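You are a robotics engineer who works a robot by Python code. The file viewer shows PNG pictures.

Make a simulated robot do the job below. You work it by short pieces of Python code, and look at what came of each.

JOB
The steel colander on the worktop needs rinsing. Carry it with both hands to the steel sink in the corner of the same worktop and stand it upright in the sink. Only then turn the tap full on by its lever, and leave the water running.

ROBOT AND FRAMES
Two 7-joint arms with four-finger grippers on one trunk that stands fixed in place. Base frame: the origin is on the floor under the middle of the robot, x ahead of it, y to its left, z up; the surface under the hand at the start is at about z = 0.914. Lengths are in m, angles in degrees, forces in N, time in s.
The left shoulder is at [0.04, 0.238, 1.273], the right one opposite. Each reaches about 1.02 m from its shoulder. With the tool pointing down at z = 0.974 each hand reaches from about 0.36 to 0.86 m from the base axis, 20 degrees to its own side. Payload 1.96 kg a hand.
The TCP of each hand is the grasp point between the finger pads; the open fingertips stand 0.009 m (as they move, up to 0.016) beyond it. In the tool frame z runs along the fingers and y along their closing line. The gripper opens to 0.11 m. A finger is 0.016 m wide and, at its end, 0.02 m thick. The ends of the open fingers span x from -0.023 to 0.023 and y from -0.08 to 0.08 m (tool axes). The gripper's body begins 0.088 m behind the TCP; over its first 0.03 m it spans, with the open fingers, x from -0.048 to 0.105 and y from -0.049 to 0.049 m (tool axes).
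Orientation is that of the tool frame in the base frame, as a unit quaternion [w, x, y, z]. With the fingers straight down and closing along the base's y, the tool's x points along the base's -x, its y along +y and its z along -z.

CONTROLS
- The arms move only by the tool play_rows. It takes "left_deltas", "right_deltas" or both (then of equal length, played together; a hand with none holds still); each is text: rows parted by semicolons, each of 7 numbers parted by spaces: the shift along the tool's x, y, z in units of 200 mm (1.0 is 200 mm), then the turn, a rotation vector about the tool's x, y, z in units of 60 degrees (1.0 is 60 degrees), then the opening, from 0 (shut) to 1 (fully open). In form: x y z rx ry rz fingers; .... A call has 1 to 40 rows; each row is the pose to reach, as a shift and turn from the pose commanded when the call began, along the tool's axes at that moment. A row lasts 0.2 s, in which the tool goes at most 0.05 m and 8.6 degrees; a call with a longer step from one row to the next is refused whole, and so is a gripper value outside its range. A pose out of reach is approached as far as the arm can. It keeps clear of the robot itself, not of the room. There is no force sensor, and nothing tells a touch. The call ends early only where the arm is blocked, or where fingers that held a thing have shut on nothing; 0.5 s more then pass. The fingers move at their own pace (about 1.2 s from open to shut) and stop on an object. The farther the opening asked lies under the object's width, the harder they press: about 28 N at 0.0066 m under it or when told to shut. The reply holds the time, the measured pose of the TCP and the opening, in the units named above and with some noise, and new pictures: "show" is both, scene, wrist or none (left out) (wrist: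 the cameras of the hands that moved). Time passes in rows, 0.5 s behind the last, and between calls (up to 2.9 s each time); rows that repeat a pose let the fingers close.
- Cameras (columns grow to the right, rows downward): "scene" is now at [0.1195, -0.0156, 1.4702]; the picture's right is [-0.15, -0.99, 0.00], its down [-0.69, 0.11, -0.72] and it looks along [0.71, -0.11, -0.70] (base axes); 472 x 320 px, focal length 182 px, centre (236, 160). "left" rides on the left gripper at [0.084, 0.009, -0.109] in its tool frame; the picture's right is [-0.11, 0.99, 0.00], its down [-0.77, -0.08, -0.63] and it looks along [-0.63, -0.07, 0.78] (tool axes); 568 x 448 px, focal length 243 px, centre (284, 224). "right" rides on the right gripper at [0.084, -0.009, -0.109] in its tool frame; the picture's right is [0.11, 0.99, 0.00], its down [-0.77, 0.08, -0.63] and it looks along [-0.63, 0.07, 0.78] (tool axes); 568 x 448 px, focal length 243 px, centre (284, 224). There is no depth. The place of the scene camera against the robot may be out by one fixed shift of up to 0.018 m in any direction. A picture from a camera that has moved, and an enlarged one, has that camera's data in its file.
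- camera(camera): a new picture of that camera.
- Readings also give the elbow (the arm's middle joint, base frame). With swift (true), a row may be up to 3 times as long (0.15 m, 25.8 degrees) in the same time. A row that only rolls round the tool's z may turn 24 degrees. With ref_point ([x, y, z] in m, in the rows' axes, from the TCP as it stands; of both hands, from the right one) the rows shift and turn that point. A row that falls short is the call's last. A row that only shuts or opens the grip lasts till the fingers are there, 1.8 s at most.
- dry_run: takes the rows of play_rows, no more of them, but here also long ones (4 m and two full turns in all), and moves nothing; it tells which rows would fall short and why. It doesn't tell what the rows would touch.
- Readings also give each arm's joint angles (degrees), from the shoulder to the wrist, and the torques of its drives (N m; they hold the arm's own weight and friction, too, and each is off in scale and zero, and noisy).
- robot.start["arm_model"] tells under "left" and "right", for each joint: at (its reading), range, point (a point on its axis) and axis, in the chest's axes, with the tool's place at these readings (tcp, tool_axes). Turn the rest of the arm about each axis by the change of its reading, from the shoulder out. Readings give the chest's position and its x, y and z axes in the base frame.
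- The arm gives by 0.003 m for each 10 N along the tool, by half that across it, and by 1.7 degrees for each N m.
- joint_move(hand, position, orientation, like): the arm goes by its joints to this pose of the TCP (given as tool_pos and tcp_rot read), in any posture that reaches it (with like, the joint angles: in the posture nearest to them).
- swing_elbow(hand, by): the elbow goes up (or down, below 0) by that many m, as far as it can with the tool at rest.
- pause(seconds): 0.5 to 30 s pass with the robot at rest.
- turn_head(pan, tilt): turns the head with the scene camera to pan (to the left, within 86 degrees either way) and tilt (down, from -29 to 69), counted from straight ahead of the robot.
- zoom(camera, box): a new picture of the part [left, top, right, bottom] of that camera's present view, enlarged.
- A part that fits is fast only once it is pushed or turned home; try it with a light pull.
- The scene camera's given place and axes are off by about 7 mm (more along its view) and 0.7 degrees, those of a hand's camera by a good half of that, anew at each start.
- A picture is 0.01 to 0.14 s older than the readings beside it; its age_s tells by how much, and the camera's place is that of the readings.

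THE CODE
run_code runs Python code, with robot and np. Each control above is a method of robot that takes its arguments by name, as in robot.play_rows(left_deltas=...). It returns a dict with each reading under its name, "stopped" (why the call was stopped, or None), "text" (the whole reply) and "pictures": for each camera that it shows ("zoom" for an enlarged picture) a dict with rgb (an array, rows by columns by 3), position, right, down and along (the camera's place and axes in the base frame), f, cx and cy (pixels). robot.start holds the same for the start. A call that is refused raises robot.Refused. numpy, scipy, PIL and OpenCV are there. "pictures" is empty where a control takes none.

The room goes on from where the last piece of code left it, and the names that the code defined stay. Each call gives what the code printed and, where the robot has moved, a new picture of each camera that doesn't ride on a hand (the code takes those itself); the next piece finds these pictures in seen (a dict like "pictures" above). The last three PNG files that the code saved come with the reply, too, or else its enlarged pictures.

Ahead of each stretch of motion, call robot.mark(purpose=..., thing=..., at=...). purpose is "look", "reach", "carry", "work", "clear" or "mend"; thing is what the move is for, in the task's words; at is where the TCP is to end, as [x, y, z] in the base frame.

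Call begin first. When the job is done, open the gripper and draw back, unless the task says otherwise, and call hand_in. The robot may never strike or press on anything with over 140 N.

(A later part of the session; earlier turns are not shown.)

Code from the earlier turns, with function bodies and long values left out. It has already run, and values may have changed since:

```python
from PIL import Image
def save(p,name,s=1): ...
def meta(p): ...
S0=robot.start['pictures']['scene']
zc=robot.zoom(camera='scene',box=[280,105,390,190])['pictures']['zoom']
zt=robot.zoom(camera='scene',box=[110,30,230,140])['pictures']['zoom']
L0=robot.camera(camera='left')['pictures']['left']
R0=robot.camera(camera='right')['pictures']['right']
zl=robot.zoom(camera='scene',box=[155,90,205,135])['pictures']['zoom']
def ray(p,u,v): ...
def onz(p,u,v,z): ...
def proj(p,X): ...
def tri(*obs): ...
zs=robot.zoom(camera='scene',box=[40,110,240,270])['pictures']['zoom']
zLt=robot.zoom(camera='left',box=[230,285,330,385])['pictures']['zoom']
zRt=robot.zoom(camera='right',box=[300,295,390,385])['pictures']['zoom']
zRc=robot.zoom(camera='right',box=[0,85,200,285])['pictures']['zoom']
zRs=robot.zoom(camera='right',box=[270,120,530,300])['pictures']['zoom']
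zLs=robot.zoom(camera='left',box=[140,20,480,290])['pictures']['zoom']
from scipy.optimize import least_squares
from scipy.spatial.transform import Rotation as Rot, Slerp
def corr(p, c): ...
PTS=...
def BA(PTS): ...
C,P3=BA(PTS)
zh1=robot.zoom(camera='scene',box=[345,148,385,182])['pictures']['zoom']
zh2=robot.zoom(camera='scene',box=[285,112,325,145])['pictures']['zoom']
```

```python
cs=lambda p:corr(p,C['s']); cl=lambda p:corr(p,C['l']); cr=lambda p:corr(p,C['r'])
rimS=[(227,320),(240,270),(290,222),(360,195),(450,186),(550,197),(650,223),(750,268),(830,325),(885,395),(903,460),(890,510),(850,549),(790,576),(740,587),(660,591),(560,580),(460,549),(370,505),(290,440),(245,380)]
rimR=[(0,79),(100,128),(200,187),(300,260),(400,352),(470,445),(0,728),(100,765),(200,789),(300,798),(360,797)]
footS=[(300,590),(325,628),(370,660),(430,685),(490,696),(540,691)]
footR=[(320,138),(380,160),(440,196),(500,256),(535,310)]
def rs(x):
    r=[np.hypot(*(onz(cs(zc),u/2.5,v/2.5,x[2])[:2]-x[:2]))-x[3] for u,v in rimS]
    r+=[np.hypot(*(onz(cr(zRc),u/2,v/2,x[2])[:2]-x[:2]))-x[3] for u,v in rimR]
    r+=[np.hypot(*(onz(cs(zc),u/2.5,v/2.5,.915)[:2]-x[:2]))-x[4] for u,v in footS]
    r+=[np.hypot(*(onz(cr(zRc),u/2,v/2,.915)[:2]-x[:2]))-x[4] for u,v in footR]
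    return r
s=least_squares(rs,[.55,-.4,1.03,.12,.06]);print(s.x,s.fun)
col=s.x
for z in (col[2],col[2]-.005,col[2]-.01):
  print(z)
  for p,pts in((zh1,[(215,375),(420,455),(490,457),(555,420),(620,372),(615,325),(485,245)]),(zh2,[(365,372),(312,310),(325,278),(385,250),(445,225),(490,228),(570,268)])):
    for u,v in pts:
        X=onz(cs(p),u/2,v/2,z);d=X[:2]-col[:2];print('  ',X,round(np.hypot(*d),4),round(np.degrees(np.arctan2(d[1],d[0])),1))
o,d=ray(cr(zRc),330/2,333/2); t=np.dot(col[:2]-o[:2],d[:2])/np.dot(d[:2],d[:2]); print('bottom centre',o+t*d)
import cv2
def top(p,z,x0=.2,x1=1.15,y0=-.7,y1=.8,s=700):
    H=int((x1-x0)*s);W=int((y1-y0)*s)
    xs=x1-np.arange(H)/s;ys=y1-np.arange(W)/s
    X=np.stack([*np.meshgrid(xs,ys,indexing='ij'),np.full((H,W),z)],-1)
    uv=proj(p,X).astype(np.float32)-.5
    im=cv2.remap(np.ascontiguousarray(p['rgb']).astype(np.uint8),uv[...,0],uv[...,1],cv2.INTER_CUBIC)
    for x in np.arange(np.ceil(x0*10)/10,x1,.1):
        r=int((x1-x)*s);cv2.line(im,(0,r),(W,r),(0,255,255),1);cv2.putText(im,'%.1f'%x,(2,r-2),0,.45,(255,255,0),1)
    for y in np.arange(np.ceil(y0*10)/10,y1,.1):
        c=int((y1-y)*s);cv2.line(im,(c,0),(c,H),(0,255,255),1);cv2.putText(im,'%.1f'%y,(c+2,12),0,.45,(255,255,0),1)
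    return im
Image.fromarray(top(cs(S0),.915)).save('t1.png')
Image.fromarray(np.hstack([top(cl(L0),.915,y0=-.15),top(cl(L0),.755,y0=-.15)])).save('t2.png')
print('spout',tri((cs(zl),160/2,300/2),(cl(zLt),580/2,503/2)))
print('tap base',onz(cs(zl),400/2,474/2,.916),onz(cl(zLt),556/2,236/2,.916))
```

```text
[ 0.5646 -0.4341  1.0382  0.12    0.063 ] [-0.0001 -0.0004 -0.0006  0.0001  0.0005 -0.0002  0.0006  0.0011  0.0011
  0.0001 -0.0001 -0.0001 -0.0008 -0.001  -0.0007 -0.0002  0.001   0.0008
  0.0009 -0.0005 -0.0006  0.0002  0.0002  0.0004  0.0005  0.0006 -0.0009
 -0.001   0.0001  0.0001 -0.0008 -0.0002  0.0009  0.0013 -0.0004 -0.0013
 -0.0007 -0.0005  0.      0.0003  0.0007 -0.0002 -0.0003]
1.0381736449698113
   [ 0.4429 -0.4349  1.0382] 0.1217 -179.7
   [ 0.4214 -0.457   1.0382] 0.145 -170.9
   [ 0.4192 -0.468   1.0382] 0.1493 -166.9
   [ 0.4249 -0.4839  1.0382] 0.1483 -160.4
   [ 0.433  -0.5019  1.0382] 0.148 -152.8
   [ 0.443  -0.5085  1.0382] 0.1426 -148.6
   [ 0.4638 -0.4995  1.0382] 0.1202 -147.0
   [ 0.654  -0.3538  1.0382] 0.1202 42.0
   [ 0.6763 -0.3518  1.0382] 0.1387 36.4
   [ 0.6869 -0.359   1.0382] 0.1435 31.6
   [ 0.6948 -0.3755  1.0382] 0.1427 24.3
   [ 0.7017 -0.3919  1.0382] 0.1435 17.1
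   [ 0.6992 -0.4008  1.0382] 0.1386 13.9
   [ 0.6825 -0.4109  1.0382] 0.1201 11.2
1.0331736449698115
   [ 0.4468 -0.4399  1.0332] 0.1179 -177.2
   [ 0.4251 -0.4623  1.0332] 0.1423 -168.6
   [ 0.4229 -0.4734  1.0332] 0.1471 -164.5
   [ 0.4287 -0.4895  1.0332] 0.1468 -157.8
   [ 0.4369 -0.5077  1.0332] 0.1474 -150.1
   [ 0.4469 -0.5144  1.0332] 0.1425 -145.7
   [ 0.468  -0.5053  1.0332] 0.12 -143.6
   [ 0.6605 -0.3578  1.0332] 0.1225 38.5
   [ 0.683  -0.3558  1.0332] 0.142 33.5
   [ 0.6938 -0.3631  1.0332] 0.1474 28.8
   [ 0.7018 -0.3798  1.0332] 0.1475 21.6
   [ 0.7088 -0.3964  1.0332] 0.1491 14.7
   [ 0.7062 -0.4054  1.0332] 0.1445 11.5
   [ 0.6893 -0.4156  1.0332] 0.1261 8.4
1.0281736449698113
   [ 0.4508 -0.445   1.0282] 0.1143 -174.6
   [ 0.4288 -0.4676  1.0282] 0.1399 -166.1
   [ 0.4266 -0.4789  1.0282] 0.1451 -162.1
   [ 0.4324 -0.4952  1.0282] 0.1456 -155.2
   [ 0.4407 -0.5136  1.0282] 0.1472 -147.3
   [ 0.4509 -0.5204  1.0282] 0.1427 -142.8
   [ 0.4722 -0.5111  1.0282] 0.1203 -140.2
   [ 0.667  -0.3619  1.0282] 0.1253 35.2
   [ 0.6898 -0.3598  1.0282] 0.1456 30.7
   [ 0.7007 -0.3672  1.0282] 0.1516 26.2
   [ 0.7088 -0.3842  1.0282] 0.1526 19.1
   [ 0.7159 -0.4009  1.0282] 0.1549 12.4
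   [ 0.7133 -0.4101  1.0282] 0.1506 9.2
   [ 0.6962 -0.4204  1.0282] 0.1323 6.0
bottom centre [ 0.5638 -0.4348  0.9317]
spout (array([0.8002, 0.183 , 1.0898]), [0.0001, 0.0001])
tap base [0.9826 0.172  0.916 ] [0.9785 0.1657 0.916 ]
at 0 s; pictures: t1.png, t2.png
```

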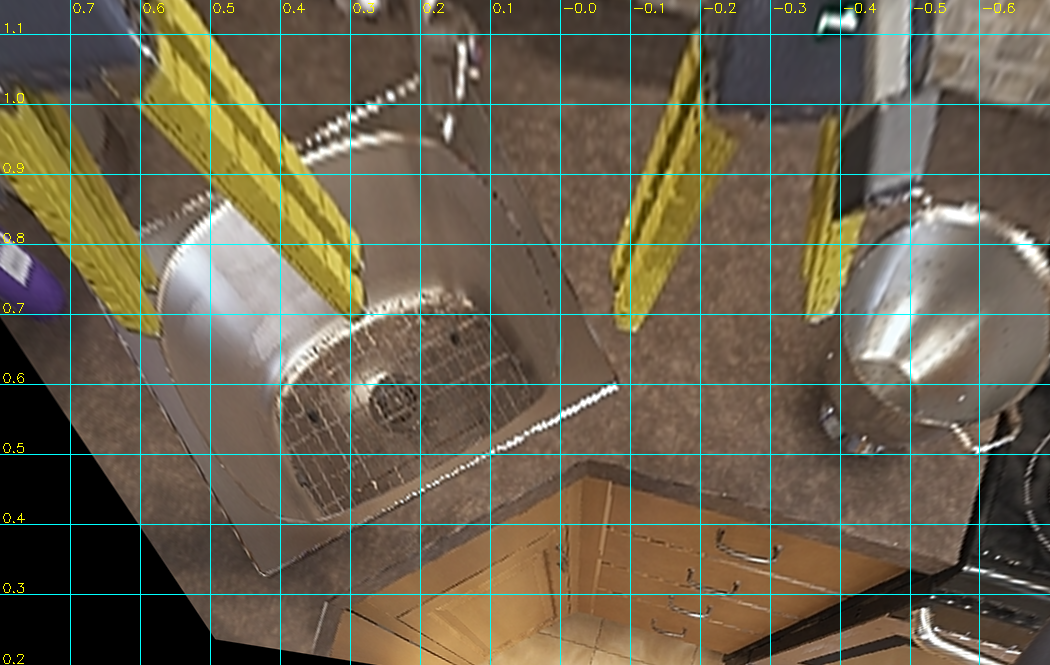

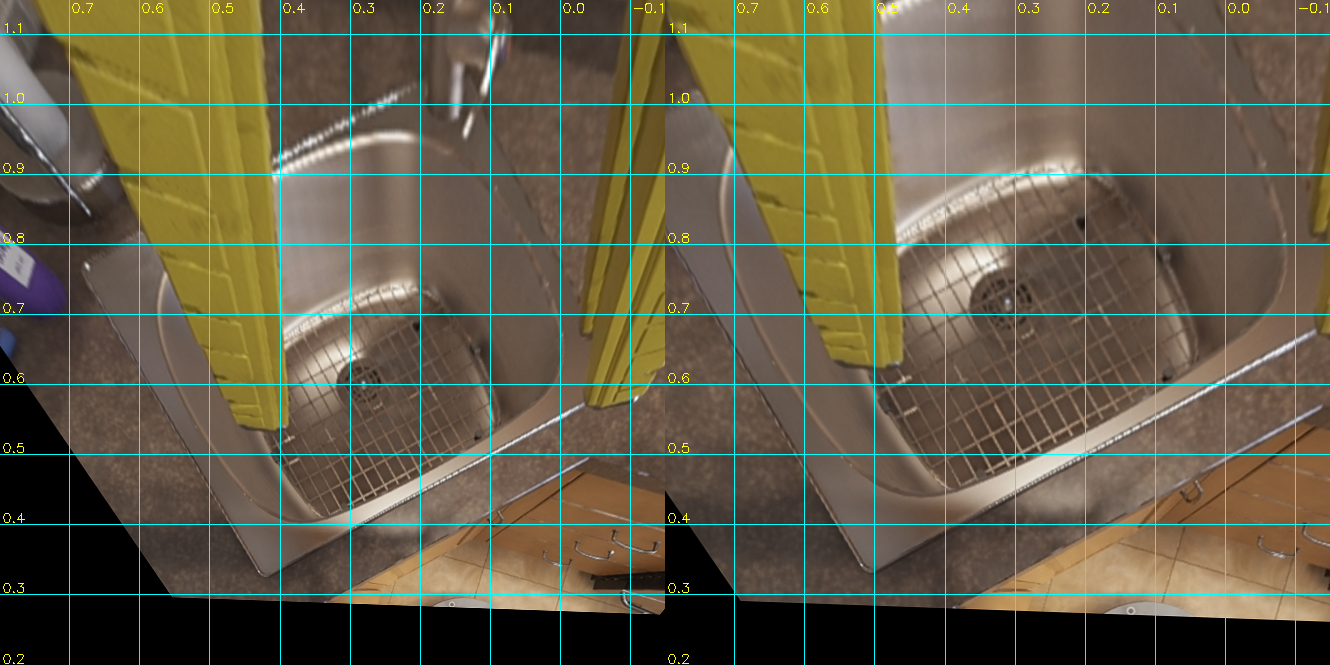

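```python
rows_={'r1':[(268,328),(289,312),(315,298),(344,288),(376,281),(412,278),(450,278),(490,281),(529,290),(569,300),(609,313),(647,330),(683,351),(716,373),(745,398),(771,424),(790,451),(801,481),(808,510)],
'r2':[(279,346),(301,331),(327,319),(357,311),(390,306),(425,304),(462,306),(501,311),(539,319),(577,332),(615,347),(651,365),(683,386),(712,409),(738,433),(759,459),(772,487),(780,515)],
'lip':[(243,320),(270,258),(330,221),(400,205),(480,203),(560,213),(650,239),(740,281),(820,345),(865,410),(877,470),(860,520)],
'bot':[(362,484),(400,471),(450,472),(500,486),(545,510),(580,543)]}
for k,pts in rows_.items():
    s=least_squares(lambda x:[np.hypot(*(onz(cs(zc),u/2.5,v/2.5,x[0])[:2]-col[:2]))-x[1] for u,v in pts],[1,.1]);print(k,s.x,np.abs(s.fun).max())
# gooseneck plane
A_=np.array([1.005,.170,0]);B_=np.array([.800,.183,0]);n_=np.cross(B_-A_,[0,0,1]);n_/=np.linalg.norm(n_)
for u,v in [(199,232),(190,190),(181,142),(170,80),(175,40),(195,55),(215,110),(237,200)]:
    o,d=ray(cs(zt),u,v);print((u,v),o+d*((A_-o)@n_)/(d@n_))
for nm,a,b,c in [('root',(505,325),(372,425),(552,485)),('bend1',(482,430),(408,298),(603,345)),('bend2',(446,465),(438,255),(660,310)),('tip',(420,518),(467,195),(718,245))]:
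    print(nm,tri((cs(zl),a[0]/2,a[1]/2),(cl(zLt),b[0]/2,b[1]/2),(cr(zRt),c[0]/2,c[1]/2)))
AM=robot.start['arm_model'];CH=np.array(robot.start['chest position'])
def fk(h,q):
    m=AM[h];R=np.eye(3);t=np.zeros(3);pts=[]
    for i in range(7):
        p=np.array(m['point'][i]);a=np.array(m['axis'][i]);a=a/np.linalg.norm(a)
        pts.append(R@p+t+CH)
        Ri=Rot.from_rotvec(a*np.radians(q[i]-m['at'][i])).as_matrix()
        t=t+R@(p-Ri@p);R=R@Ri
    return R@np.array(m['tcp'])+t+CH,R@np.array(m['tool_axes']).T,np.array(pts)
def ik(h,P,R,q0=None,w=.0005):
    m=AM[h];rg=np.array(m['range']);q0=np.array(m['at'] if q0 is None else q0,float)
    def f(q):
        p,r,_=fk(h,q);return np.r_[(p-P)*100,Rot.from_matrix(r@R.T).as_rotvec()*30,(q-q0)*w]
    s=least_squares(f,np.clip(q0,rg[:,0]+.1,rg[:,1]-.1),bounds=(rg[:,0],rg[:,1]));return s.x,np.linalg.norm(s.fun[:6])
def grasp(h,c,zrim,th,al,be,rad=.113,dep=.018):
    th,al,be=np.radians([th,al,be]);er=np.array([np.cos(th),np.sin(th),0]);ef=np.array([np.sin(th),-np.cos(th),0]);sg=1 if h=='left' else -1
    z0=-np.sin(al)*sg*er+np.array([0,0,-np.cos(al)]);y=np.cross(z0,-ef)
    z=z0*np.cos(be)+ef*np.sin(be);x=np.cross(y,z)
    return np.r_[c[:2],zrim-dep]+sg*er*rad,np.array([x,y,z]).T
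for th in(65,75,85,95):
  for al,be in((12,0),(12,12),(20,10),(15,20)):
    q,e=ik('left',*grasp('left',col,col[2],th,al,be));q2,e2=ik('right',*grasp('right',col,col[2],th,al,be))
    q3,e3=ik('left',*grasp('left',[.74,.225],.879,th,al,be));q4,e4=ik('right',*grasp('right',[.74,.225],.879,th,al,be))
    print(th,al,be,q.round(0),round(e,2),q2.round(0),round(e2,2),'|',q3.round(0),round(e3,2),q4.round(0),round(e4,2))
```

```text
r1 [1.0004 0.1057] 0.0009030098597121727
r2 [0.9894 0.1011] 0.0005669944021153145
lip [1.0352 0.1132] 0.001076205234054023
bot [1.4529 0.6136] 3.3306690738754696e-16
(199, 232) [0.7967 0.1832 1.0977]
(190, 190) [0.8133 0.1822 1.1483]
(181, 142) [0.8354 0.1808 1.2004]
(170, 80) [0.8643 0.1789 1.2627]
(175, 40) [0.9272 0.1749 1.2912]
(195, 55) [0.9965 0.1705 1.2588]
(215, 110) [1.0246 0.1688 1.1784]
(237, 200) [1.0155 0.1693 1.0374]
root (array([0.9338, 0.1148, 1.001 ]), [0.0007, 0.0019, 0.0015])
bend1 (array([0.9108, 0.126 , 0.9748]), [0.0001, 0.0012, 0.0012])
bend2 (array([0.8948, 0.1365, 0.972 ]), [0.0009, 0.0004, 0.0006])
tip (array([0.8752, 0.1459, 0.9646]), [0.0005, 0.0002, 0.0006])
65 12 0 [  87.  -23.  -90.   41. -112.   93. -170.] 2.82 [  79.   78.  -81.   98. -113.   96. -165.] 0.0 | [  94.   30. -132.   71.  -90.   51. -172.] 12.06 [  69.   -3.  -80.   53. -137.   88. -126.] 0.0
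65 12 12 [  81.  -23.  -79.   46. -133.   93. -164.] 0.0 [  79.   82.  -84.  107. -118.   83. -152.] 0.0 | [  92.   34. -128.   72.  -90.   42. -172.] 8.89 [  69.   -2.  -84.   62. -150.   88. -113.] 0.0
65 20 10 [  79.  -21.  -74.   47. -129.   91. -166.] 0.0 [  78.   84.  -84.  104. -106.   75. -156.] 0.0 | [  89.   37. -122.   73.  -90.   45. -172.] 11.76 [  65.    2.  -79.   68. -150.   82. -112.] 0.0
65 15 20 [  78.  -18.  -78.   59. -139.   87. -153.] 0.0 [  80.   86.  -86.  112. -121.   71. -143.] 0.0 | [  89.   38. -123.   73.  -90.   37. -172.] 7.86 [  67.   -0.  -86.   69. -160.   88. -105.] 0.0
75 12 0 [  87.  -23.  -90.   44. -113.   93. -157.] 1.1 [ 125.   69. -142.   94.  -90.   75. -172.] 0.91 | [  91.   33. -125.   68.  -90.   57. -172.] 8.9 [  71.   -5.  -81.   45. -131.   87. -142.] 0.0
75 12 12 [  80.  -20.  -80.   56. -138.   95. -148.] 0.0 [  79.   80.  -82.  101. -114.   83. -167.] 0.0 | [  89.   36. -122.   70.  -90.   48. -172.] 5.45 [  69.   -1.  -84.   58. -144.   83. -126.] 0.0
75 20 10 [  77.  -17.  -75.   58. -136.   92. -148.] 0.0 [  92.   81.  -99.   97.  -99.   76. -172.] 0.0 | [  86.   39. -115.   71.  -90.   50. -172.] 8.12 [  66.    2.  -78.   62. -142.   78. -126.] 0.0
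75 15 20 [  78.  -17.  -80.   66. -146.   91. -138.] 0.0 [  78.   84.  -84.  106. -113.   70. -159.] 0.0 | [  86.   40. -117.   71.  -90.   42. -172.] 4.16 [  67.    1.  -84.   66. -155.   81. -116.] 0.0
85 12 0 [  81.  -23.  -78.   49. -133.  102. -147.] 0.0 [ 127.   66. -147.   96.  -90.   70. -172.] 4.58 | [  88.   35. -119.   66.  -90.   63. -172.] 5.46 [  72.   -9.  -81.   32. -126.   86. -161.] 0.0
85 12 12 [  80.  -19.  -80.   62. -144.   99. -134.] 0.0 [ 129.   71. -147.   98.  -92.   62. -172.] 1.42 | [  86.   38. -116.   67.  -90.   54. -172.] 1.79 [  70.   -2.  -83.   52. -138.   80. -141.] 0.0
85 20 10 [  76.  -16.  -76.   66. -142.   94. -133.] 0.0 [ 124.   74. -140.   98.  -90.   63. -172.] 3.85 | [  82.   41. -109.   69.  -90.   55. -172.] 4.23 [  67.    1.  -78.   54. -134.   75. -143.] 0.0
85 15 20 [  78.  -17.  -81.   71. -152.   96. -125.] 0.0 [ 130.   76. -147.  100.  -92.   55. -172.] 0.2 | [  83.   42. -111.   69.  -90.   46. -172.] 0.24 [  68.    1.  -83.   62. -147.   75. -130.] 0.0
95 12 0 [  79.  -21.  -78.   57. -138.  104. -132.] 0.0 [ 125.   63. -147.   98.  -93.   66. -172.] 7.98 | [  85.   36. -113.   62.  -90.   68. -172.] 1.8 [  79.  -12. -110.   25.  -90.   77. -172.] 1.5
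95 12 12 [  79.  -20.  -81.   66. -148.  103. -122.] 0.0 [ 127.   68. -147.   99.  -95.   58. -172.] 5.04 | [  63.   41.  -69.   70. -129.   81. -171.] 0.0 [  71.   -5.  -82.   42. -131.   77. -158.] 0.0
95 20 10 [  75.  -16.  -77.   72. -149.   98. -119.] 0.0 [ 126.   70. -145.   99.  -90.   58. -172.] 7.64 | [  79.   42. -103.   66.  -90.   59. -172.] 0.15 [  69.   -3.  -77.   42. -126.   75. -163.] 0.0
95 15 20 [  78.  -18.  -83.   74. -157.  102. -114.] 0.0 [ 128.   73. -147.  101.  -93.   51. -172.] 4.02 | [  58.   44.  -66.   77. -131.   72. -163.] 0.0 [  68.    0.  -81.   55. -139.   71. -146.] 0.0
at 0 s; pictures: none, as the robot has not moved
```

```python
def q2R(q): return Rot.from_quat([q[1],q[2],q[3],q[0]]).as_matrix()
CMD={h:(np.array(robot.start[h+'_tool_pos']),q2R(robot.start[h+'_tcp_rot'])) for h in('left','right')}
def torows(h,tr):
    P0,R0_=CMD[h];out=[]
    for P,R,g in tr:
        d=R0_.T@(P-P0)/.2;rv=np.degrees(Rot.from_matrix(R0_.T@R).as_rotvec())/60
        out.append(' '.join('%.5f'%v for v in[*d,*rv,g]))
    return '; '.join(out)
def steps(h,tr):
    a=[CMD[h]]+[t[:2] for t in tr]
    return len(tr),round(max(np.linalg.norm(a[i+1][0]-a[i][0]) for i in range(len(tr))),4),round(max(np.degrees(Rot.from_matrix(a[i][1].T@a[i+1][1]).magnitude()) for i in range(len(tr))),2)
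def dry(**k):
    r=robot.dry_run(**{h+'_deltas':torows(h,t) for h,t in k.items()});print(r['text']);return r
LOG=[]
def play(show='none',**k):
    r=robot.play_rows(show=show,**{h+'_deltas':torows(h,t) for h,t in k.items()})
    print(r['text']);LOG.append(r)
    for h,t in k.items():
        e=np.array(r[h+'_tool_pos'])-t[-1][0];a=np.degrees(Rot.from_matrix(q2R(r[h+'_tcp_rot'])@t[-1][1].T).as_rotvec())
        print(h,'err mm',(e*1000).round(1),'deg',a.round(2))
        CMD[h]=(t[-1][0].copy(),t[-1][1].copy())
    if r['stopped']: print('STOPPED',r['stopped'])
    return r
AL=15;BE={'left':16,'right':12};RAD=.111;DEP=.018
def G(h,c,zr,th): return grasp(h,c,zr,th,AL,BE[h],RAD,DEP)
TH0,TH1=70,100;CE=np.array([.742,.238]);ZE=.757+.124
key=[(col[:2],col[2],TH0),(col[:2],col[2]+.05,TH0),((.58,-.25),col[2]+.06,77),((.6,-.05),col[2]+.06,86),((.62,.12),col[2]+.06,94),((.64,.235),col[2]+.04,100),((.65,.238),.98,100),(CE,.92,100),(CE,ZE,100)]
T={}
for h in('left','right'):
    P,R=G(h,*key[0]);T[h]=[(P-R[:,2]*.08,R,.5)]+[(*G(h,*k),0) for k in key]
    q=None
    for P,R,g in T[h]:
        q,e=ik(h,P,R,q);print(h,P,q.round(0),round(e,2),fk(h,q)[2][3])
r=dry(**T);print(r.keys())
```

```text
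left [ 0.5887 -0.3036  1.0945] [  84.  -14.  -76.   68. -137.   98. -148.] 0.0 [0.4587 0.0978 1.2407]
left [ 0.6026 -0.3298  1.0202] [  78.  -19.  -78.   58. -139.   91. -150.] 0.0 [0.441  0.066  1.1984]
left [ 0.6026 -0.3298  1.0702] [  83.  -19.  -76.   59. -137.   94. -151.] 0.0 [0.4455 0.0654 1.2309]
left [ 0.605  -0.1418  1.0802] [  82.    6.  -76.   91. -140.  101. -141.] 0.0 [0.4787 0.2552 1.2164]
left [0.6077 0.0607 1.0802] [  79.   30.  -72.  108. -138.  103. -140.] 0.0 [0.4312 0.4353 1.2089]
left [0.6123 0.2307 1.0802] [  77.   49.  -68.  110. -133.  100. -146.] 0.0 [0.3457 0.5529 1.2129]
left [0.6207 0.3443 1.0602] [  73.   59.  -66.  106. -129.   95. -152.] 0.0 [0.2845 0.6025 1.2115]
left [0.6307 0.3473 0.962 ] [  63.   58.  -67.  102. -132.   84. -150.] 0.0 [0.2798 0.5949 1.1661]
left [0.7227 0.3473 0.902 ] [  63.   46.  -68.   79. -130.   78. -161.] 0.0 [0.3377 0.5354 1.1348]
left [0.7227 0.3473 0.863 ] [  60.   45.  -68.   76. -130.   75. -161.] 0.0 [0.3361 0.5272 1.1153]
right [ 0.5041 -0.5518  1.0958] [  87.   85.  -81.  105. -113.   92. -166.] 0.0 [ 0.1079 -0.6769  1.2751]
right [ 0.5267 -0.5385  1.0202] [  80.   82.  -84.  104. -112.   79. -160.] 0.0 [ 0.1318 -0.6722  1.2601]
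right [ 0.5267 -0.5385  1.0702] [  84.   82.  -82.  104. -113.   88. -163.] 0.0 [ 0.1314 -0.6725  1.2693]
right [ 0.555  -0.3582  1.0802] [  86.   67.  -81.  115. -120.   91. -145.] 0.0 [ 0.2406 -0.6337  1.2644]
right [ 0.5923 -0.1607  1.0802] [  87.   44.  -83.  112. -125.   93. -134.] 0.0 [ 0.3823 -0.5194  1.2608]
right [0.6277 0.0093 1.0802] [  88.   22.  -84.   97. -125.   93. -135.] 0.0 [ 0.4619 -0.3725  1.2632]
right [0.6593 0.1257 1.0602] [  87.    6.  -85.   78. -124.   90. -143.] 0.0 [ 0.482  -0.2537  1.2536]
right [0.6693 0.1287 0.962 ] [  79.    5.  -87.   73. -127.   83. -143.] 0.0 [ 0.475  -0.243   1.1914]
right [0.7613 0.1287 0.902 ] [  75.   -7.  -84.   38. -121.   77. -167.] 0.0 [ 0.4611 -0.1536  1.1664]
right [0.7613 0.1287 0.863 ] [  72.   -9.  -84.   32. -120.   73. -170.] 0.0 [ 0.4516 -0.1359  1.1467]
every row is in reach
dict_keys(['stopped', 'text', 'every row is in reach', 'pictures'])
at 0 s; pictures: scene
```

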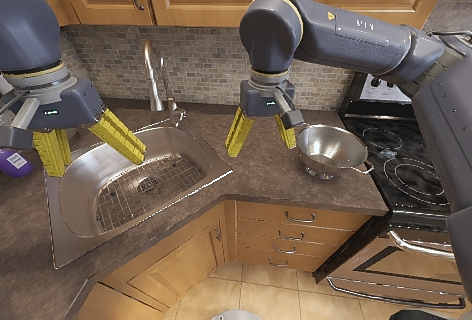

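```python
for bl,br,t1 in((16,16,97),(18,18,97),(18,18,95),(20,20,95)):
    BE={'left':bl,'right':br}
    print(bl,br,t1,[ik(h,*G(h,*k))[0].round(0) for k in((col[:2],col[2],70),(CE,ZE,t1),(CE,ZE+.06,t1)) for h in('left','right')])
BE={'left':18,'right':18};TH1=97
from scipy.interpolate import CubicSpline, PchipInterpolator
from scipy.special import comb
def ease(n,a=.3):
    t=np.linspace(0,1,2001);v=np.minimum(1,np.minimum(t,1-t)/a);v=np.sin(v*np.pi/2);s=np.cumsum(v);s=(s-s[0])/(s[-1]-s[0])
    return np.interp(np.arange(1,n+1)/n,t,s)
def bez(ps,s):
    ps=np.array(ps,float);n=len(ps)-1;t=np.linspace(0,1,801)
    B=sum(comb(n,i)*(t**i*(1-t)**(n-i))[:,None]*ps[i] for i in range(n+1))
    L=np.r_[0,np.cumsum(np.linalg.norm(np.diff(B[:,:3],axis=0),axis=1))];L/=L[-1]
    return np.stack([np.interp(s,L,B[:,k]) for k in range(B.shape[1])],-1)
def slerp(Ra,Rb,s): return Slerp([0,1],Rot.from_matrix([Ra,Rb]))(np.clip(s,0,1)).as_matrix()
T={};s=ease(16)
for h in('left','right'):
    P,R=G(h,col[:2],col[2],TH0);Pp=P-R[:,2]*.075;P0,Ra=CMD[h]
    ps=bez([P0,(P0+Pp)/2+[0,0,.035],Pp-R[:,2]*.09,Pp],s);Rs=slerp(Ra,R,s)
    T[h]=[(p,r,1-.45*k) for p,r,k in zip(ps,Rs,s)];print(h,steps(h,T[h]),Pp)
ql=qr=None
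for a,b in zip(T['left'],T['right']):
    ql,_=ik('left',a[0],a[1],ql);qr,_=ik('right',b[0],b[1],qr)
    def chain(h,q):
        p,_,pts=fk(h,q);c=[pts[1],pts[3],pts[4],pts[5],p];return np.vstack([np.linspace(c[i],c[i+1],15) for i in range(4)])
    print(a[0],b[0],round(np.linalg.norm(chain('left',ql)[:,None]-chain('right',qr)[None],axis=2).min(),3))
r=dry(**T)
```

```text
16 16 97 [array([  79.,  -19.,  -78.,   58., -139.,   90., -150.]), array([  79.,   84.,  -84.,  107., -114.,   75., -156.]), array([  60.,   44.,  -66.,   74., -129.,   76., -167.]), array([  70.,   -5.,  -81.,   44., -132.,   72., -156.]), array([  64.,   46.,  -66.,   78., -129.,   82., -166.]), array([  74.,   -2.,  -80.,   51., -132.,   78., -155.])]
18 18 97 [array([  78.,  -18.,  -79.,   60., -141.,   89., -147.]), array([  79.,   84.,  -85.,  108., -115.,   73., -153.]), array([  59.,   44.,  -66.,   76., -130.,   74., -164.]), array([  69.,   -4.,  -81.,   47., -134.,   71., -153.]), array([  63.,   46.,  -66.,   80., -130.,   80., -164.]), array([  74.,   -2.,  -80.,   53., -134.,   77., -152.])]
18 18 95 [array([  78.,  -18.,  -79.,   60., -141.,   89., -147.]), array([  79.,   84.,  -85.,  108., -115.,   73., -153.]), array([  59.,   44.,  -66.,   74., -129.,   74., -168.]), array([  69.,   -3.,  -81.,   49., -136.,   71., -149.]), array([  64.,   46.,  -66.,   78., -129.,   80., -167.]), array([  74.,   -1.,  -81.,   55., -136.,   77., -148.])]
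20 20 95 [array([  78.,  -17.,  -79.,   63., -143.,   89., -145.]), array([  79.,   85.,  -85.,  109., -117.,   70., -151.]), array([  58.,   45.,  -66.,   76., -130.,   72., -165.]), array([  69.,   -2.,  -82.,   52., -138.,   70., -146.]), array([  63.,   47.,  -66.,   80., -130.,   78., -165.]), array([  73.,   -0.,  -81.,   57., -138.,   76., -145.])]
left (16, np.float64(0.0452), np.float64(2.54)) [ 0.5871 -0.3046  1.0891]
right (16, np.float64(0.0371), np.float64(2.8)) [ 0.4986 -0.5479  1.0891]
[0.4008 0.194  1.206 ] [ 0.4305 -0.1297  1.1795] 0.325
[0.4082 0.1742 1.2041] [ 0.4331 -0.1469  1.1787] 0.322
[0.4196 0.1434 1.2013] [ 0.437  -0.1736  1.1776] 0.318
[0.4337 0.1051 1.1979] [ 0.4415 -0.207   1.1762] 0.313
[0.4491 0.0632 1.194 ] [ 0.4459 -0.2435  1.1746] 0.307
[0.4645 0.0209 1.19  ] [ 0.45   -0.2804  1.1729] 0.302
[ 0.4798 -0.0214  1.1856] [ 0.4539 -0.3173  1.1709] 0.297
[ 0.4952 -0.0636  1.1806] [ 0.4576 -0.3541  1.1683] 0.293
[ 0.5104 -0.1058  1.1747] [ 0.4613 -0.3909  1.165 ] 0.29
[ 0.5257 -0.1477  1.1676] [ 0.4652 -0.4276  1.1604] 0.286
[ 0.5409 -0.1893  1.1586] [ 0.4696 -0.4639  1.1539] 0.284
[ 0.556  -0.2297  1.1465] [ 0.4749 -0.4989  1.1441] 0.281
[ 0.5695 -0.2649  1.1306] [ 0.4817 -0.5283  1.1294] 0.278
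[ 0.5798 -0.2897  1.1119] [ 0.4899 -0.545   1.1103] 0.271
[ 0.5855 -0.3017  1.0956] [ 0.4963 -0.5483  1.0946] 0.262
[ 0.5871 -0.3046  1.0891] [ 0.4986 -0.5479  1.0891] 0.259
every row is in reach
at 0 s; pictures: scene
```

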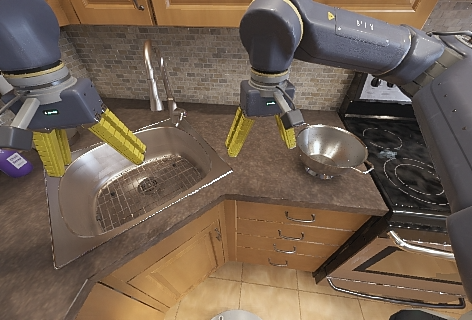

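```python
robot.mark(purpose='reach',thing='steel colander',at=G('right',col[:2],col[2],TH0)[0].round(3).tolist())
r=play(show='wrist',**T)
L1,R1=r['pictures']['left'],r['pictures']['right']
def overlay(p,name,curves,s=2):
    im=cv2.resize(np.ascontiguousarray(p['rgb']).astype(np.uint8),None,fx=s,fy=s,interpolation=cv2.INTER_CUBIC)
    for X,c in curves:
        X=np.atleast_2d(X);X=X[(X-p['position'])@np.array(p['along'])>.01]
        for u,v in proj(p,X)*s:
            if abs(u)<1e4 and abs(v)<1e4: cv2.circle(im,(int(u),int(v)),2,c,-1)
    Image.fromarray(im).save(name)
def circ(c,z,r,n=90):
    a=np.linspace(0,2*np.pi,n);return np.c_[c[0]+r*np.cos(a),c[1]+r*np.sin(a),np.full(n,z)]
for h,p,n in(('left',cl(L1),'L1.png'),('right',cr(R1),'R1.png')):
    overlay(p,n,[(circ(col,col[2],.12),(255,0,0)),(G(h,col[:2],col[2],TH0)[0],(0,255,0))])
```

```text
time: 3.9
left_tool_pos: [0.5859, -0.3049, 1.0905]
left_tcp_rot: [0.13, 0.15, 0.968, -0.153]
left_width: 0.0619
left_joint angles: [86.2, -13.4, -80.0, 70.0, -134.5, 92.9, -142.5]
left_joint torques: [21.3, -2.07, 9.04, 3.03, -0.38, -0.32, 0.18]
left_elbow: [0.4623, 0.1041, 1.2492]
right_tool_pos: [0.4994, -0.545, 1.0895]
right_tcp_rot: [0.174, 0.191, 0.961, 0.097]
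right_width: 0.0621
right_joint angles: [82.6, 88.1, -78.3, 111.5, -115.3, 84.4, -158.3]
right_joint torques: [19.68, 5.54, 6.9, -1.21, 0.18, -0.19, 0.48]
right_elbow: [0.0866, -0.6788, 1.2746]
left joints allow a turn about the tool's z of: [40.0, -330.0]
right joints allow a turn about the tool's z of: [330.0, -10.0]
chest position: [-0.001, -0.0002, 1.2737]
chest axes: [[1.0, 0.0, 0.0], [0.0, 1.0, -0.0001], [0.0, 0.0001, 1.0]]
head pan, tilt: [-8.9, 44.3]
left err mm [-1.2 -0.3  1.4] deg [0.11 0.02 0.  ]
right err mm [0.8 2.9 0.4] deg [-0.29  0.2  -0.14]
at 4 s; pictures: scene, L1.png, R1.png
```

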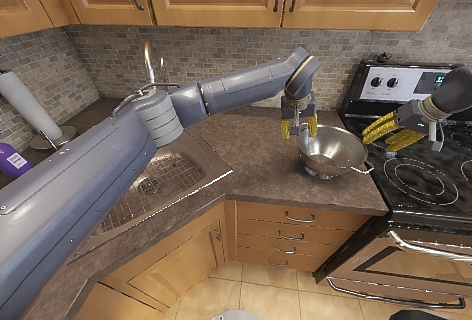

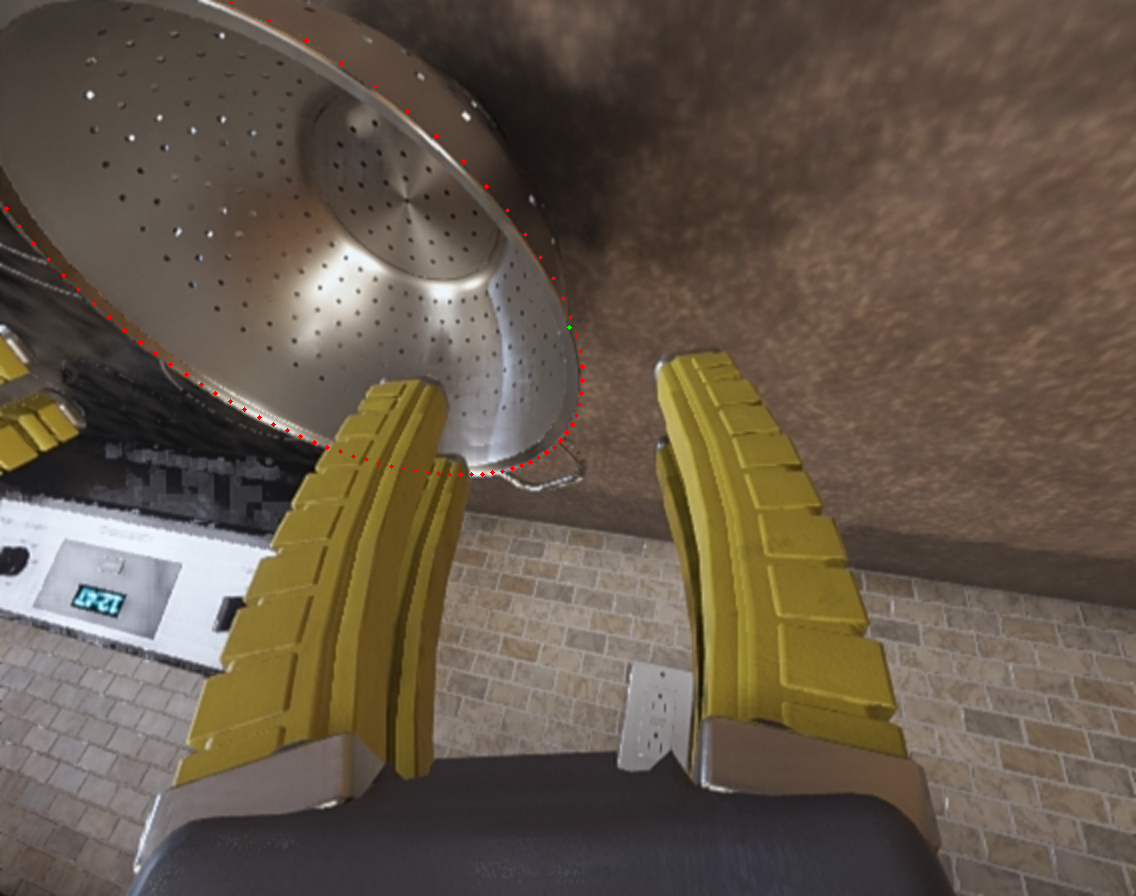

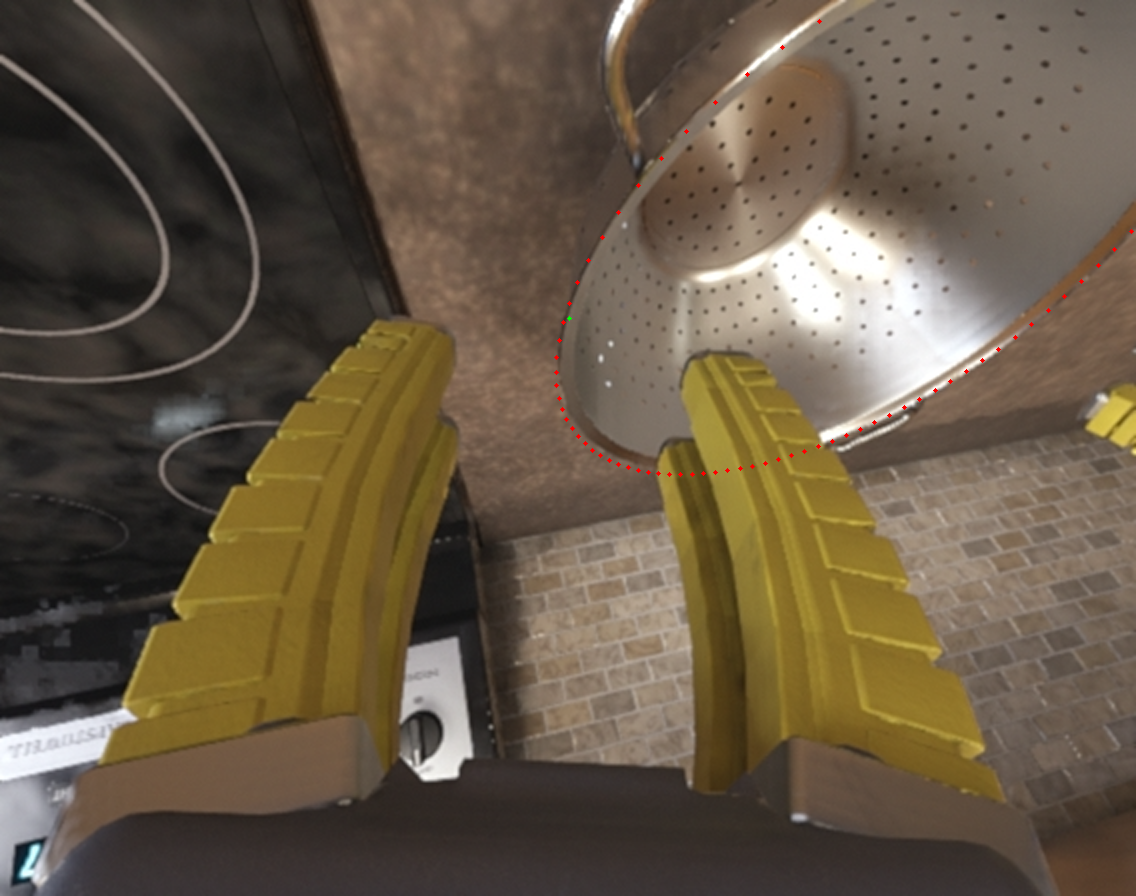

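```python
print(tri((cl(L1),407/2,201/2),(cr(R1),738/2,184/2),(cr(zRc),330/2,333/2)))
rL=[(215,0),(300,44),(400,113),(480,187),(540,262),(575,340),(582,390),(560,440),(500,471),(320,447),(200,384),(100,303),(0,203)]
rR=[(850,0),(780,47),(700,118),(640,186),(590,262),(560,340),(560,395),(590,445),(640,470),(850,441),(950,386),(1050,311),(1130,234)]
for p,pts in((cl(L1),rL),(cr(R1),rR)):
    s=least_squares(lambda x:[np.hypot(*(onz(p,u/2,v/2,x[2])[:2]-x[:2]))-.12 for u,v in pts],col[:3]);print(s.x,np.abs(s.fun).max())
s=least_squares(lambda x:[np.hypot(*(onz(p,u/2,v/2,x[2])[:2]-x[:2]))-x[3] for p,pts in((cl(L1),rL),(cr(R1),rR)) for u,v in pts],col[:4]);print(s.x,np.abs(s.fun).max())
```

```text
(array([ 0.5628, -0.4335,  0.934 ]), [0.0019, 0.0014, 0.0005])
[ 0.5663 -0.4355  1.0378] 0.004623341914922294
[ 0.5641 -0.4342  1.0401] 0.006144516126320082
[ 0.5653 -0.4338  1.0392  0.1198] 0.007591640474685385
at 4 s; pictures: none, as the robot has not moved
```

```python
C0=np.array([.5645,-.434]);Z0=1.039;RAD=.110;DEP=.018
T={};s=ease(6,.4)
for h in('left','right'):
    P,R=G(h,C0,Z0,TH0);P0,_=CMD[h]
    T[h]=[(P0+(P-P0)*k,R,.55-.15*k) for k in s]+[(P,R,0)]
    print(steps(h,T[h]))
r=play(show='wrist',**T)
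save(r['pictures']['left'],'L2.png',1.5);save(r['pictures']['right'],'R2.png',1.5)
z=robot.zoom(camera='scene',box=[270,95,410,195])['pictures']['zoom'];save(z,'z.png',2)
```

```text
(7, np.float64(0.0174), np.float64(0.0))
(7, np.float64(0.0174), np.float64(0.0))
time: 6.3
left_tool_pos: [0.6027, -0.3319, 1.0233]
left_tcp_rot: [0.132, 0.153, 0.967, -0.153]
left_width: 0.0018
left_joint angles: [81.2, -17.7, -82.9, 60.6, -134.9, 85.8, -144.5]
left_joint torques: [21.31, -2.26, 6.95, 3.32, -0.46, 0.29, 0.08]
left_elbow: [0.4469, 0.0724, 1.2147]
right_tool_pos: [0.5257, -0.5346, 1.0212]
right_tcp_rot: [0.176, 0.183, 0.962, 0.098]
right_width: 0.0031
right_joint angles: [75.9, 84.3, -81.3, 108.8, -116.2, 73.3, -153.7]
right_joint torques: [20.82, 12.1, 6.0, -2.77, -0.45, 0.2, 0.83]
right_elbow: [0.1134, -0.6729, 1.2582]
left joints allow a turn about the tool's z of: [30.0, -330.0]
right joints allow a turn about the tool's z of: [320.0, -20.0]
chest position: [-0.001, -0.0001, 1.2737]
chest axes: [[1.0, 0.0, 0.0], [0.0, 1.0, -0.0001], [0.0, 0.0001, 1.0]]
head pan, tilt: [-8.9, 44.3]
left err mm [ 0.6 -1.3  2.3] deg [ 0.1  -0.27 -0.31]
right err mm [-1.2  2.8  0.2] deg [-0.4  -0.11  0.76]
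at 6 s; pictures: scene, L2.png, R2.png, z.png
```

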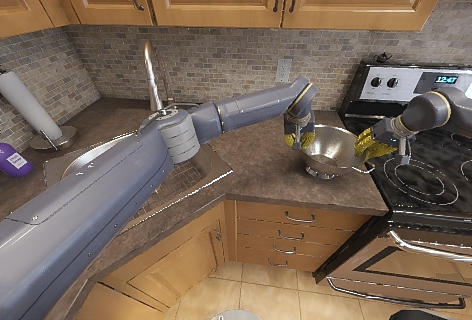

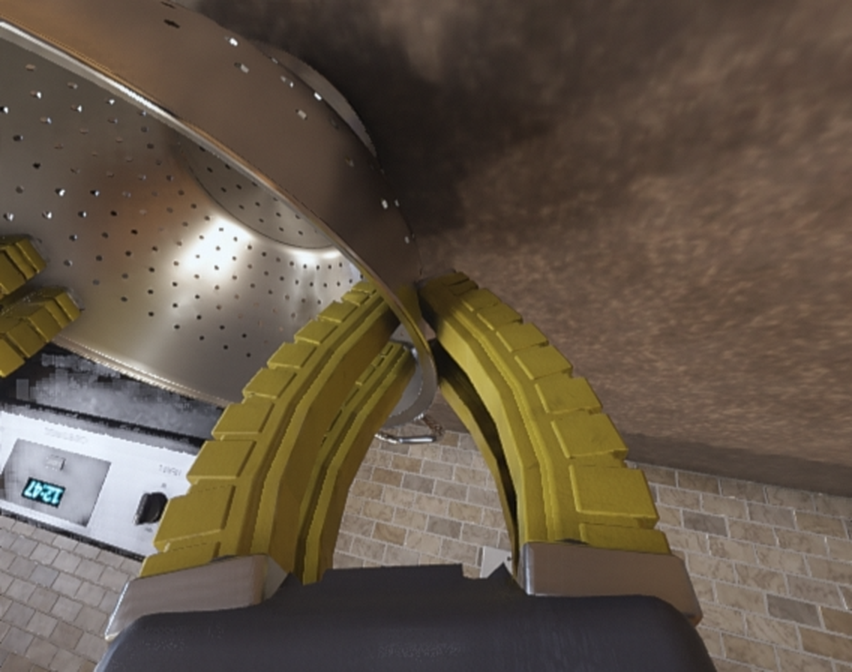

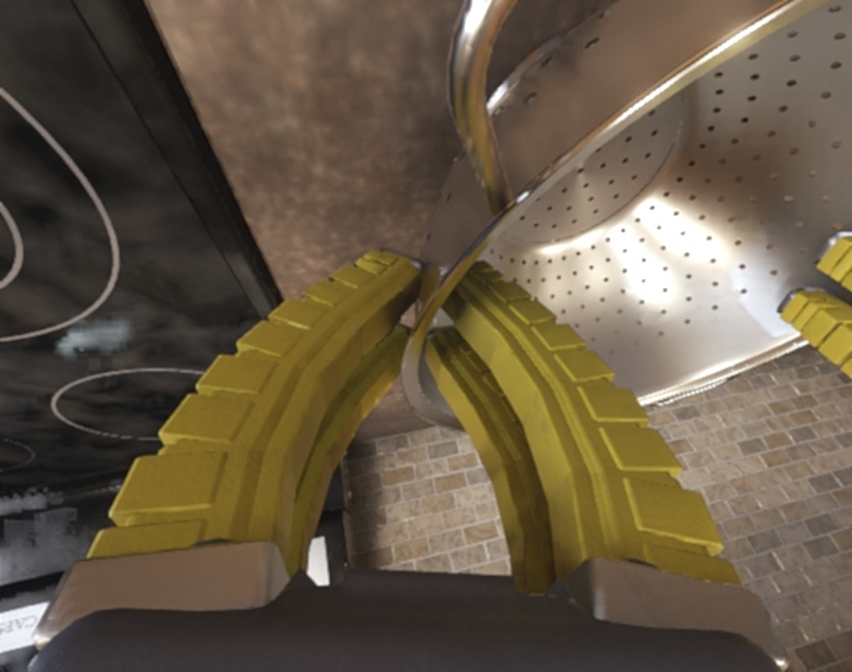

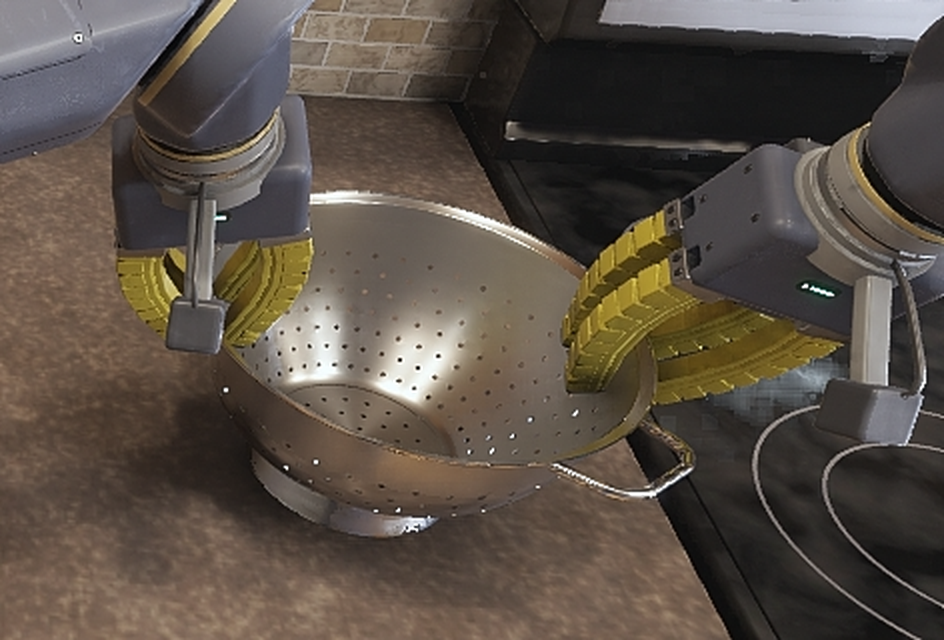

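```python
L2,R2=r['pictures']['left'],r['pictures']['right']
topP=np.array([onz(cl(L0),u/2,v/2,.915)[:2] for u,v in [(387,440),(400,405),(450,365),(600,282),(750,207),(800,203),(860,235),(900,310),(917,420),(905,490),(880,515),(720,592),(600,614),(540,600),(470,555),(410,495)]],np.float32)
SP=np.array([[.798,.183,1.095],[.835,.181,1.2],[.864,.179,1.263],[.927,.175,1.291],[.99,.171,1.259],[1.01,.17,1.18],[1.005,.17,.92]]);SR=[.027,.016,.014,.014,.014,.014,.026]
SPp=np.vstack([np.linspace(SP[i],SP[i+1],15) for i in range(6)]);SPr=np.hstack([np.linspace(SR[i],SR[i+1],15) for i in range(6)])
def cloud(h,g):
    w=g*.11/2;pts=[]
    for z,y in((.016,w+.005),(.005,w+.025),(-.02,w*.72+.034),(-.045,w*.35+.046),(-.088,.049)):
        pts+=[[x,s*y,z] for x in(-.023,0,.023) for s in(-1,1)]
    pts+=[[x,y,z] for x in(-.048,0,.048) for y in(-.049,0,.049) for z in(-.088,-.12,-.15)]
    cy=.009 if h=='left' else -.009
    pts+=[[x,cy+y,z] for x in(.065,.108) for y in(-.023,.023) for z in(-.088,-.14)]
    pts+=[[.05*np.cos(a),.05*np.sin(a),z] for a in np.arange(0,6.28,.5) for z in(-.17,-.2,-.23,-.26,-.28)]
    return np.array(pts)
def clr_sink(X):
    out=[]
    for p in X:
        d=cv2.pointPolygonTest(topP,(float(p[0]),float(p[1])),True)
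        out.append((np.hypot(max(d,0),p[2]-.917)) if p[2]>.917 else d-.005-(.917-p[2])*.13)
    return min(out)
def clr_tap(X): return (np.linalg.norm(X[:,None]-SPp[None],axis=2)-SPr).min()
def colcloud(c,zr,th):
    a=np.radians(th-48+np.array([-9,0,9,171,180,189]))
    return np.vstack([circ(c,zr,.12,30),circ(c,zr-.05,.102,30),circ(c,zr-.124,.063,20),np.c_[c[0]+.151*np.cos(a),c[1]+.151*np.sin(a),np.full(6,zr-.006)]])
def forearm(h,q):
    pts=fk(h,q)[2];return np.vstack([np.linspace(pts[3],pts[4],6),np.linspace(pts[4],pts[5],14)])
CE=np.array([.74,.245]);TH1=97
W=np.array([[*C0,Z0,70],[C0[0],C0[1]+.003,Z0+.025,70],[.567,-.39,Z0+.058,71.5],[.578,-.25,Z0+.065,77],[.595,-.05,Z0+.062,86],[.615,.10,Z0+.055,93],[.645,.205,Z0+.025,96.5],[.68,.24,1.005,97],[.715,.245,.955,97],[.737,.245,.915,97]])
d=np.r_[0,np.cumsum(np.linalg.norm(np.diff(W[:,:3],axis=0),axis=1))];sp=PchipInterpolator(d/d[-1],W)
path=sp(ease(30,.33));T={h:[(*G(h,w[:2],w[2],w[3]),0) for w in path] for h in('left','right')}
qq={h:LOG[-1][h+'_joint angles'] for h in T}
for w in list(path[::2])+[path[-1],np.r_[CE,.879,97]]:
    o=[w.round(3),'col',round(clr_sink(colcloud(w,w[2],w[3])),3),round(clr_tap(colcloud(w,w[2],w[3])),3)]
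    for h in T:
        P,R=G(h,w[:2],w[2],w[3]);X=cloud(h,.35 if w[2]<.9 else 0)@R.T+P;qq[h],e=ik(h,P,R,qq[h])
        o+=[h,round(clr_sink(X),3),round(clr_tap(X),3),round(clr_tap(forearm(h,qq[h]))-.055,3)]
    print(*o)
print([steps(h,T[h]) for h in T]);r=dry(**T)
```

```text
[ 0.564 -0.434  1.042 70.   ] col 0.001 0.516 left 0.085 0.44 0.298 right 0.085 0.709 0.759
[ 0.565 -0.431  1.065 70.003] col 0.024 0.511 left 0.107 0.441 0.299 right 0.107 0.706 0.76
[ 0.567 -0.395  1.096 71.292] col 0.055 0.477 left 0.138 0.415 0.283 right 0.138 0.674 0.736
[ 0.571 -0.337  1.102 73.506] col 0.061 0.42 left 0.144 0.364 0.255 right 0.144 0.62 0.687
[ 0.577 -0.263  1.104 76.479] col 0.063 0.341 left 0.146 0.297 0.237 right 0.146 0.548 0.622
[ 0.583 -0.187  1.104 79.742] col 0.063 0.262 left 0.146 0.237 0.239 right 0.146 0.475 0.557
[ 0.589 -0.111  1.102 83.197] col 0.061 0.187 left 0.144 0.189 0.245 right 0.144 0.403 0.492
[ 0.597 -0.035  1.101 86.698] col 0.06 0.119 left 0.147 0.163 0.242 right 0.143 0.329 0.428
[ 0.606  0.041  1.098 90.408] col 0.057 0.062 left 0.16 0.144 0.24 right 0.14 0.257 0.363
[ 0.618  0.116  1.092 93.592] col 0.056 0.037 left 0.177 0.137 0.248 right 0.134 0.188 0.299
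[ 0.638  0.19   1.072 96.145] col 0.083 0.02 left 0.192 0.15 0.258 right 0.13 0.125 0.23
[ 0.667  0.233  1.027 96.926] col 0.103 0.044 left 0.17 0.159 0.244 right 0.121 0.084 0.168
[ 0.7    0.244  0.976 97.   ] col 0.09 0.092 left 0.145 0.151 0.214 right 0.089 0.051 0.117
[ 0.725  0.245  0.939 97.   ] col 0.084 0.131 left 0.138 0.151 0.193 right 0.06 0.045 0.088
[ 0.736  0.245  0.918 97.   ] col 0.066 0.134 left 0.127 0.154 0.185 right 0.044 0.045 0.077
[ 0.737  0.245  0.915 97.   ] col 0.064 0.133 left 0.126 0.154 0.184 right 0.043 0.045 0.075
[ 0.74   0.245  0.879 97.   ] col 0.057 0.135 left 0.108 0.165 0.183 right 0.024 0.066 0.075
[(30, np.float64(0.0402), np.float64(1.86)), (30, np.float64(0.0418), np.float64(1.86))]
every row is in reach
at 6 s; pictures: scene
```

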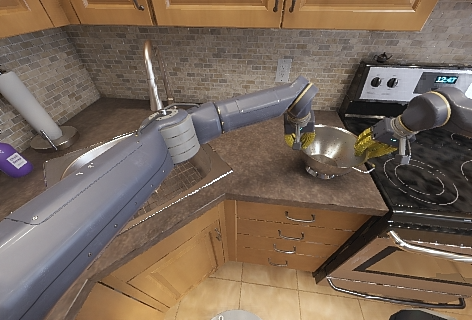

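```python
W=np.array([[*C0,Z0,70],[C0[0],C0[1]+.003,Z0+.025,70],[.566,-.39,Z0+.055,71.5],[.571,-.25,Z0+.062,77],[.58,-.05,Z0+.06,86],[.59,.10,Z0+.053,93],[.612,.205,Z0+.028,96.5],[.66,.24,1.008,97],[.71,.245,.957,97],[.737,.245,.915,97]])
d=np.r_[0,np.cumsum(np.linalg.norm(np.diff(W[:,:3],axis=0),axis=1))];sp=PchipInterpolator(d/d[-1],W)
path=sp(ease(30,.33));T={h:[(*G(h,w[:2],w[2],w[3]),0) for w in path] for h in('left','right')}
m1=min(clr_sink(colcloud(w,w[2],w[3])) for w in path[4:]);m2=min(clr_tap(colcloud(w,w[2],w[3])) for w in path)
m3=min(min(clr_tap(cloud(h,0)@R.T+P),clr_sink(cloud(h,0)@R.T+P)) for h in T for P,R,g in T[h]);print(m1,m2,m3,[steps(h,T[h]) for h in T])
assert min(m1,m2,m3)>.038
robot.mark(purpose='carry',thing='steel colander',at=G('right',CE,.881,97)[0].round(3).tolist())
r=play(show='wrist',**T)
L3,R3=r['pictures']['left'],r['pictures']['right']
for h,p,n in(('left',cl(L3),'L3.png'),('right',cr(R3),'R3.png')):
    overlay(p,n,[(circ(path[-1],path[-1][2],.12),(255,0,0))]+[(P3[k],(0,255,0)) for k in P3])
z3=robot.zoom(camera='scene',box=[60,90,250,240])['pictures']['zoom'];save(z3,'z.png',2)
```

```text
0.04843411379681684 0.04583704107382722 0.042858926864085295 [(30, np.float64(0.0416), np.float64(1.91)), (30, np.float64(0.043), np.float64(1.91))]
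time: 12.7
left_tool_pos: [0.7238, 0.3534, 0.8971]
left_tcp_rot: [0.161, -0.078, 0.977, -0.12]
left_width: 0.0018
left_joint angles: [66.8, 47.9, -76.1, 79.3, -123.4, 71.1, -160.5]
left_joint torques: [21.77, 7.22, 7.71, 2.78, -0.29, 0.04, -0.03]
left_elbow: [0.3389, 0.5443, 1.1542]
right_tool_pos: [0.7491, 0.1376, 0.8951]
right_tcp_rot: [0.145, -0.044, 0.979, 0.137]
right_width: 0.0024
right_joint angles: [73.5, -2.7, -85.3, 51.6, -130.0, 72.2, -149.7]
right_joint torques: [51.01, 1.98, 4.82, -0.35, -0.59, -0.25, 0.81]
right_elbow: [0.4643, -0.1853, 1.1506]
left joints allow a turn about the tool's z of: [10.0, -360.0]
right joints allow a turn about the tool's z of: [330.0, -30.0]
chest position: [-0.0008, -0.0001, 1.2737]
chest axes: [[1.0, 0.0, -0.0002], [0.0, 1.0, -0.0001], [0.0002, 0.0001, 1.0]]
head pan, tilt: [-8.9, 44.3]
left err mm [ 0.2 -0.8  0.1] deg [-0.05  0.17 -0.29]
right err mm [-1.3  1.8 -1.9] deg [-0.22  0.14  0.53]
at 13 s; pictures: scene, L3.png, R3.png, z.png
```

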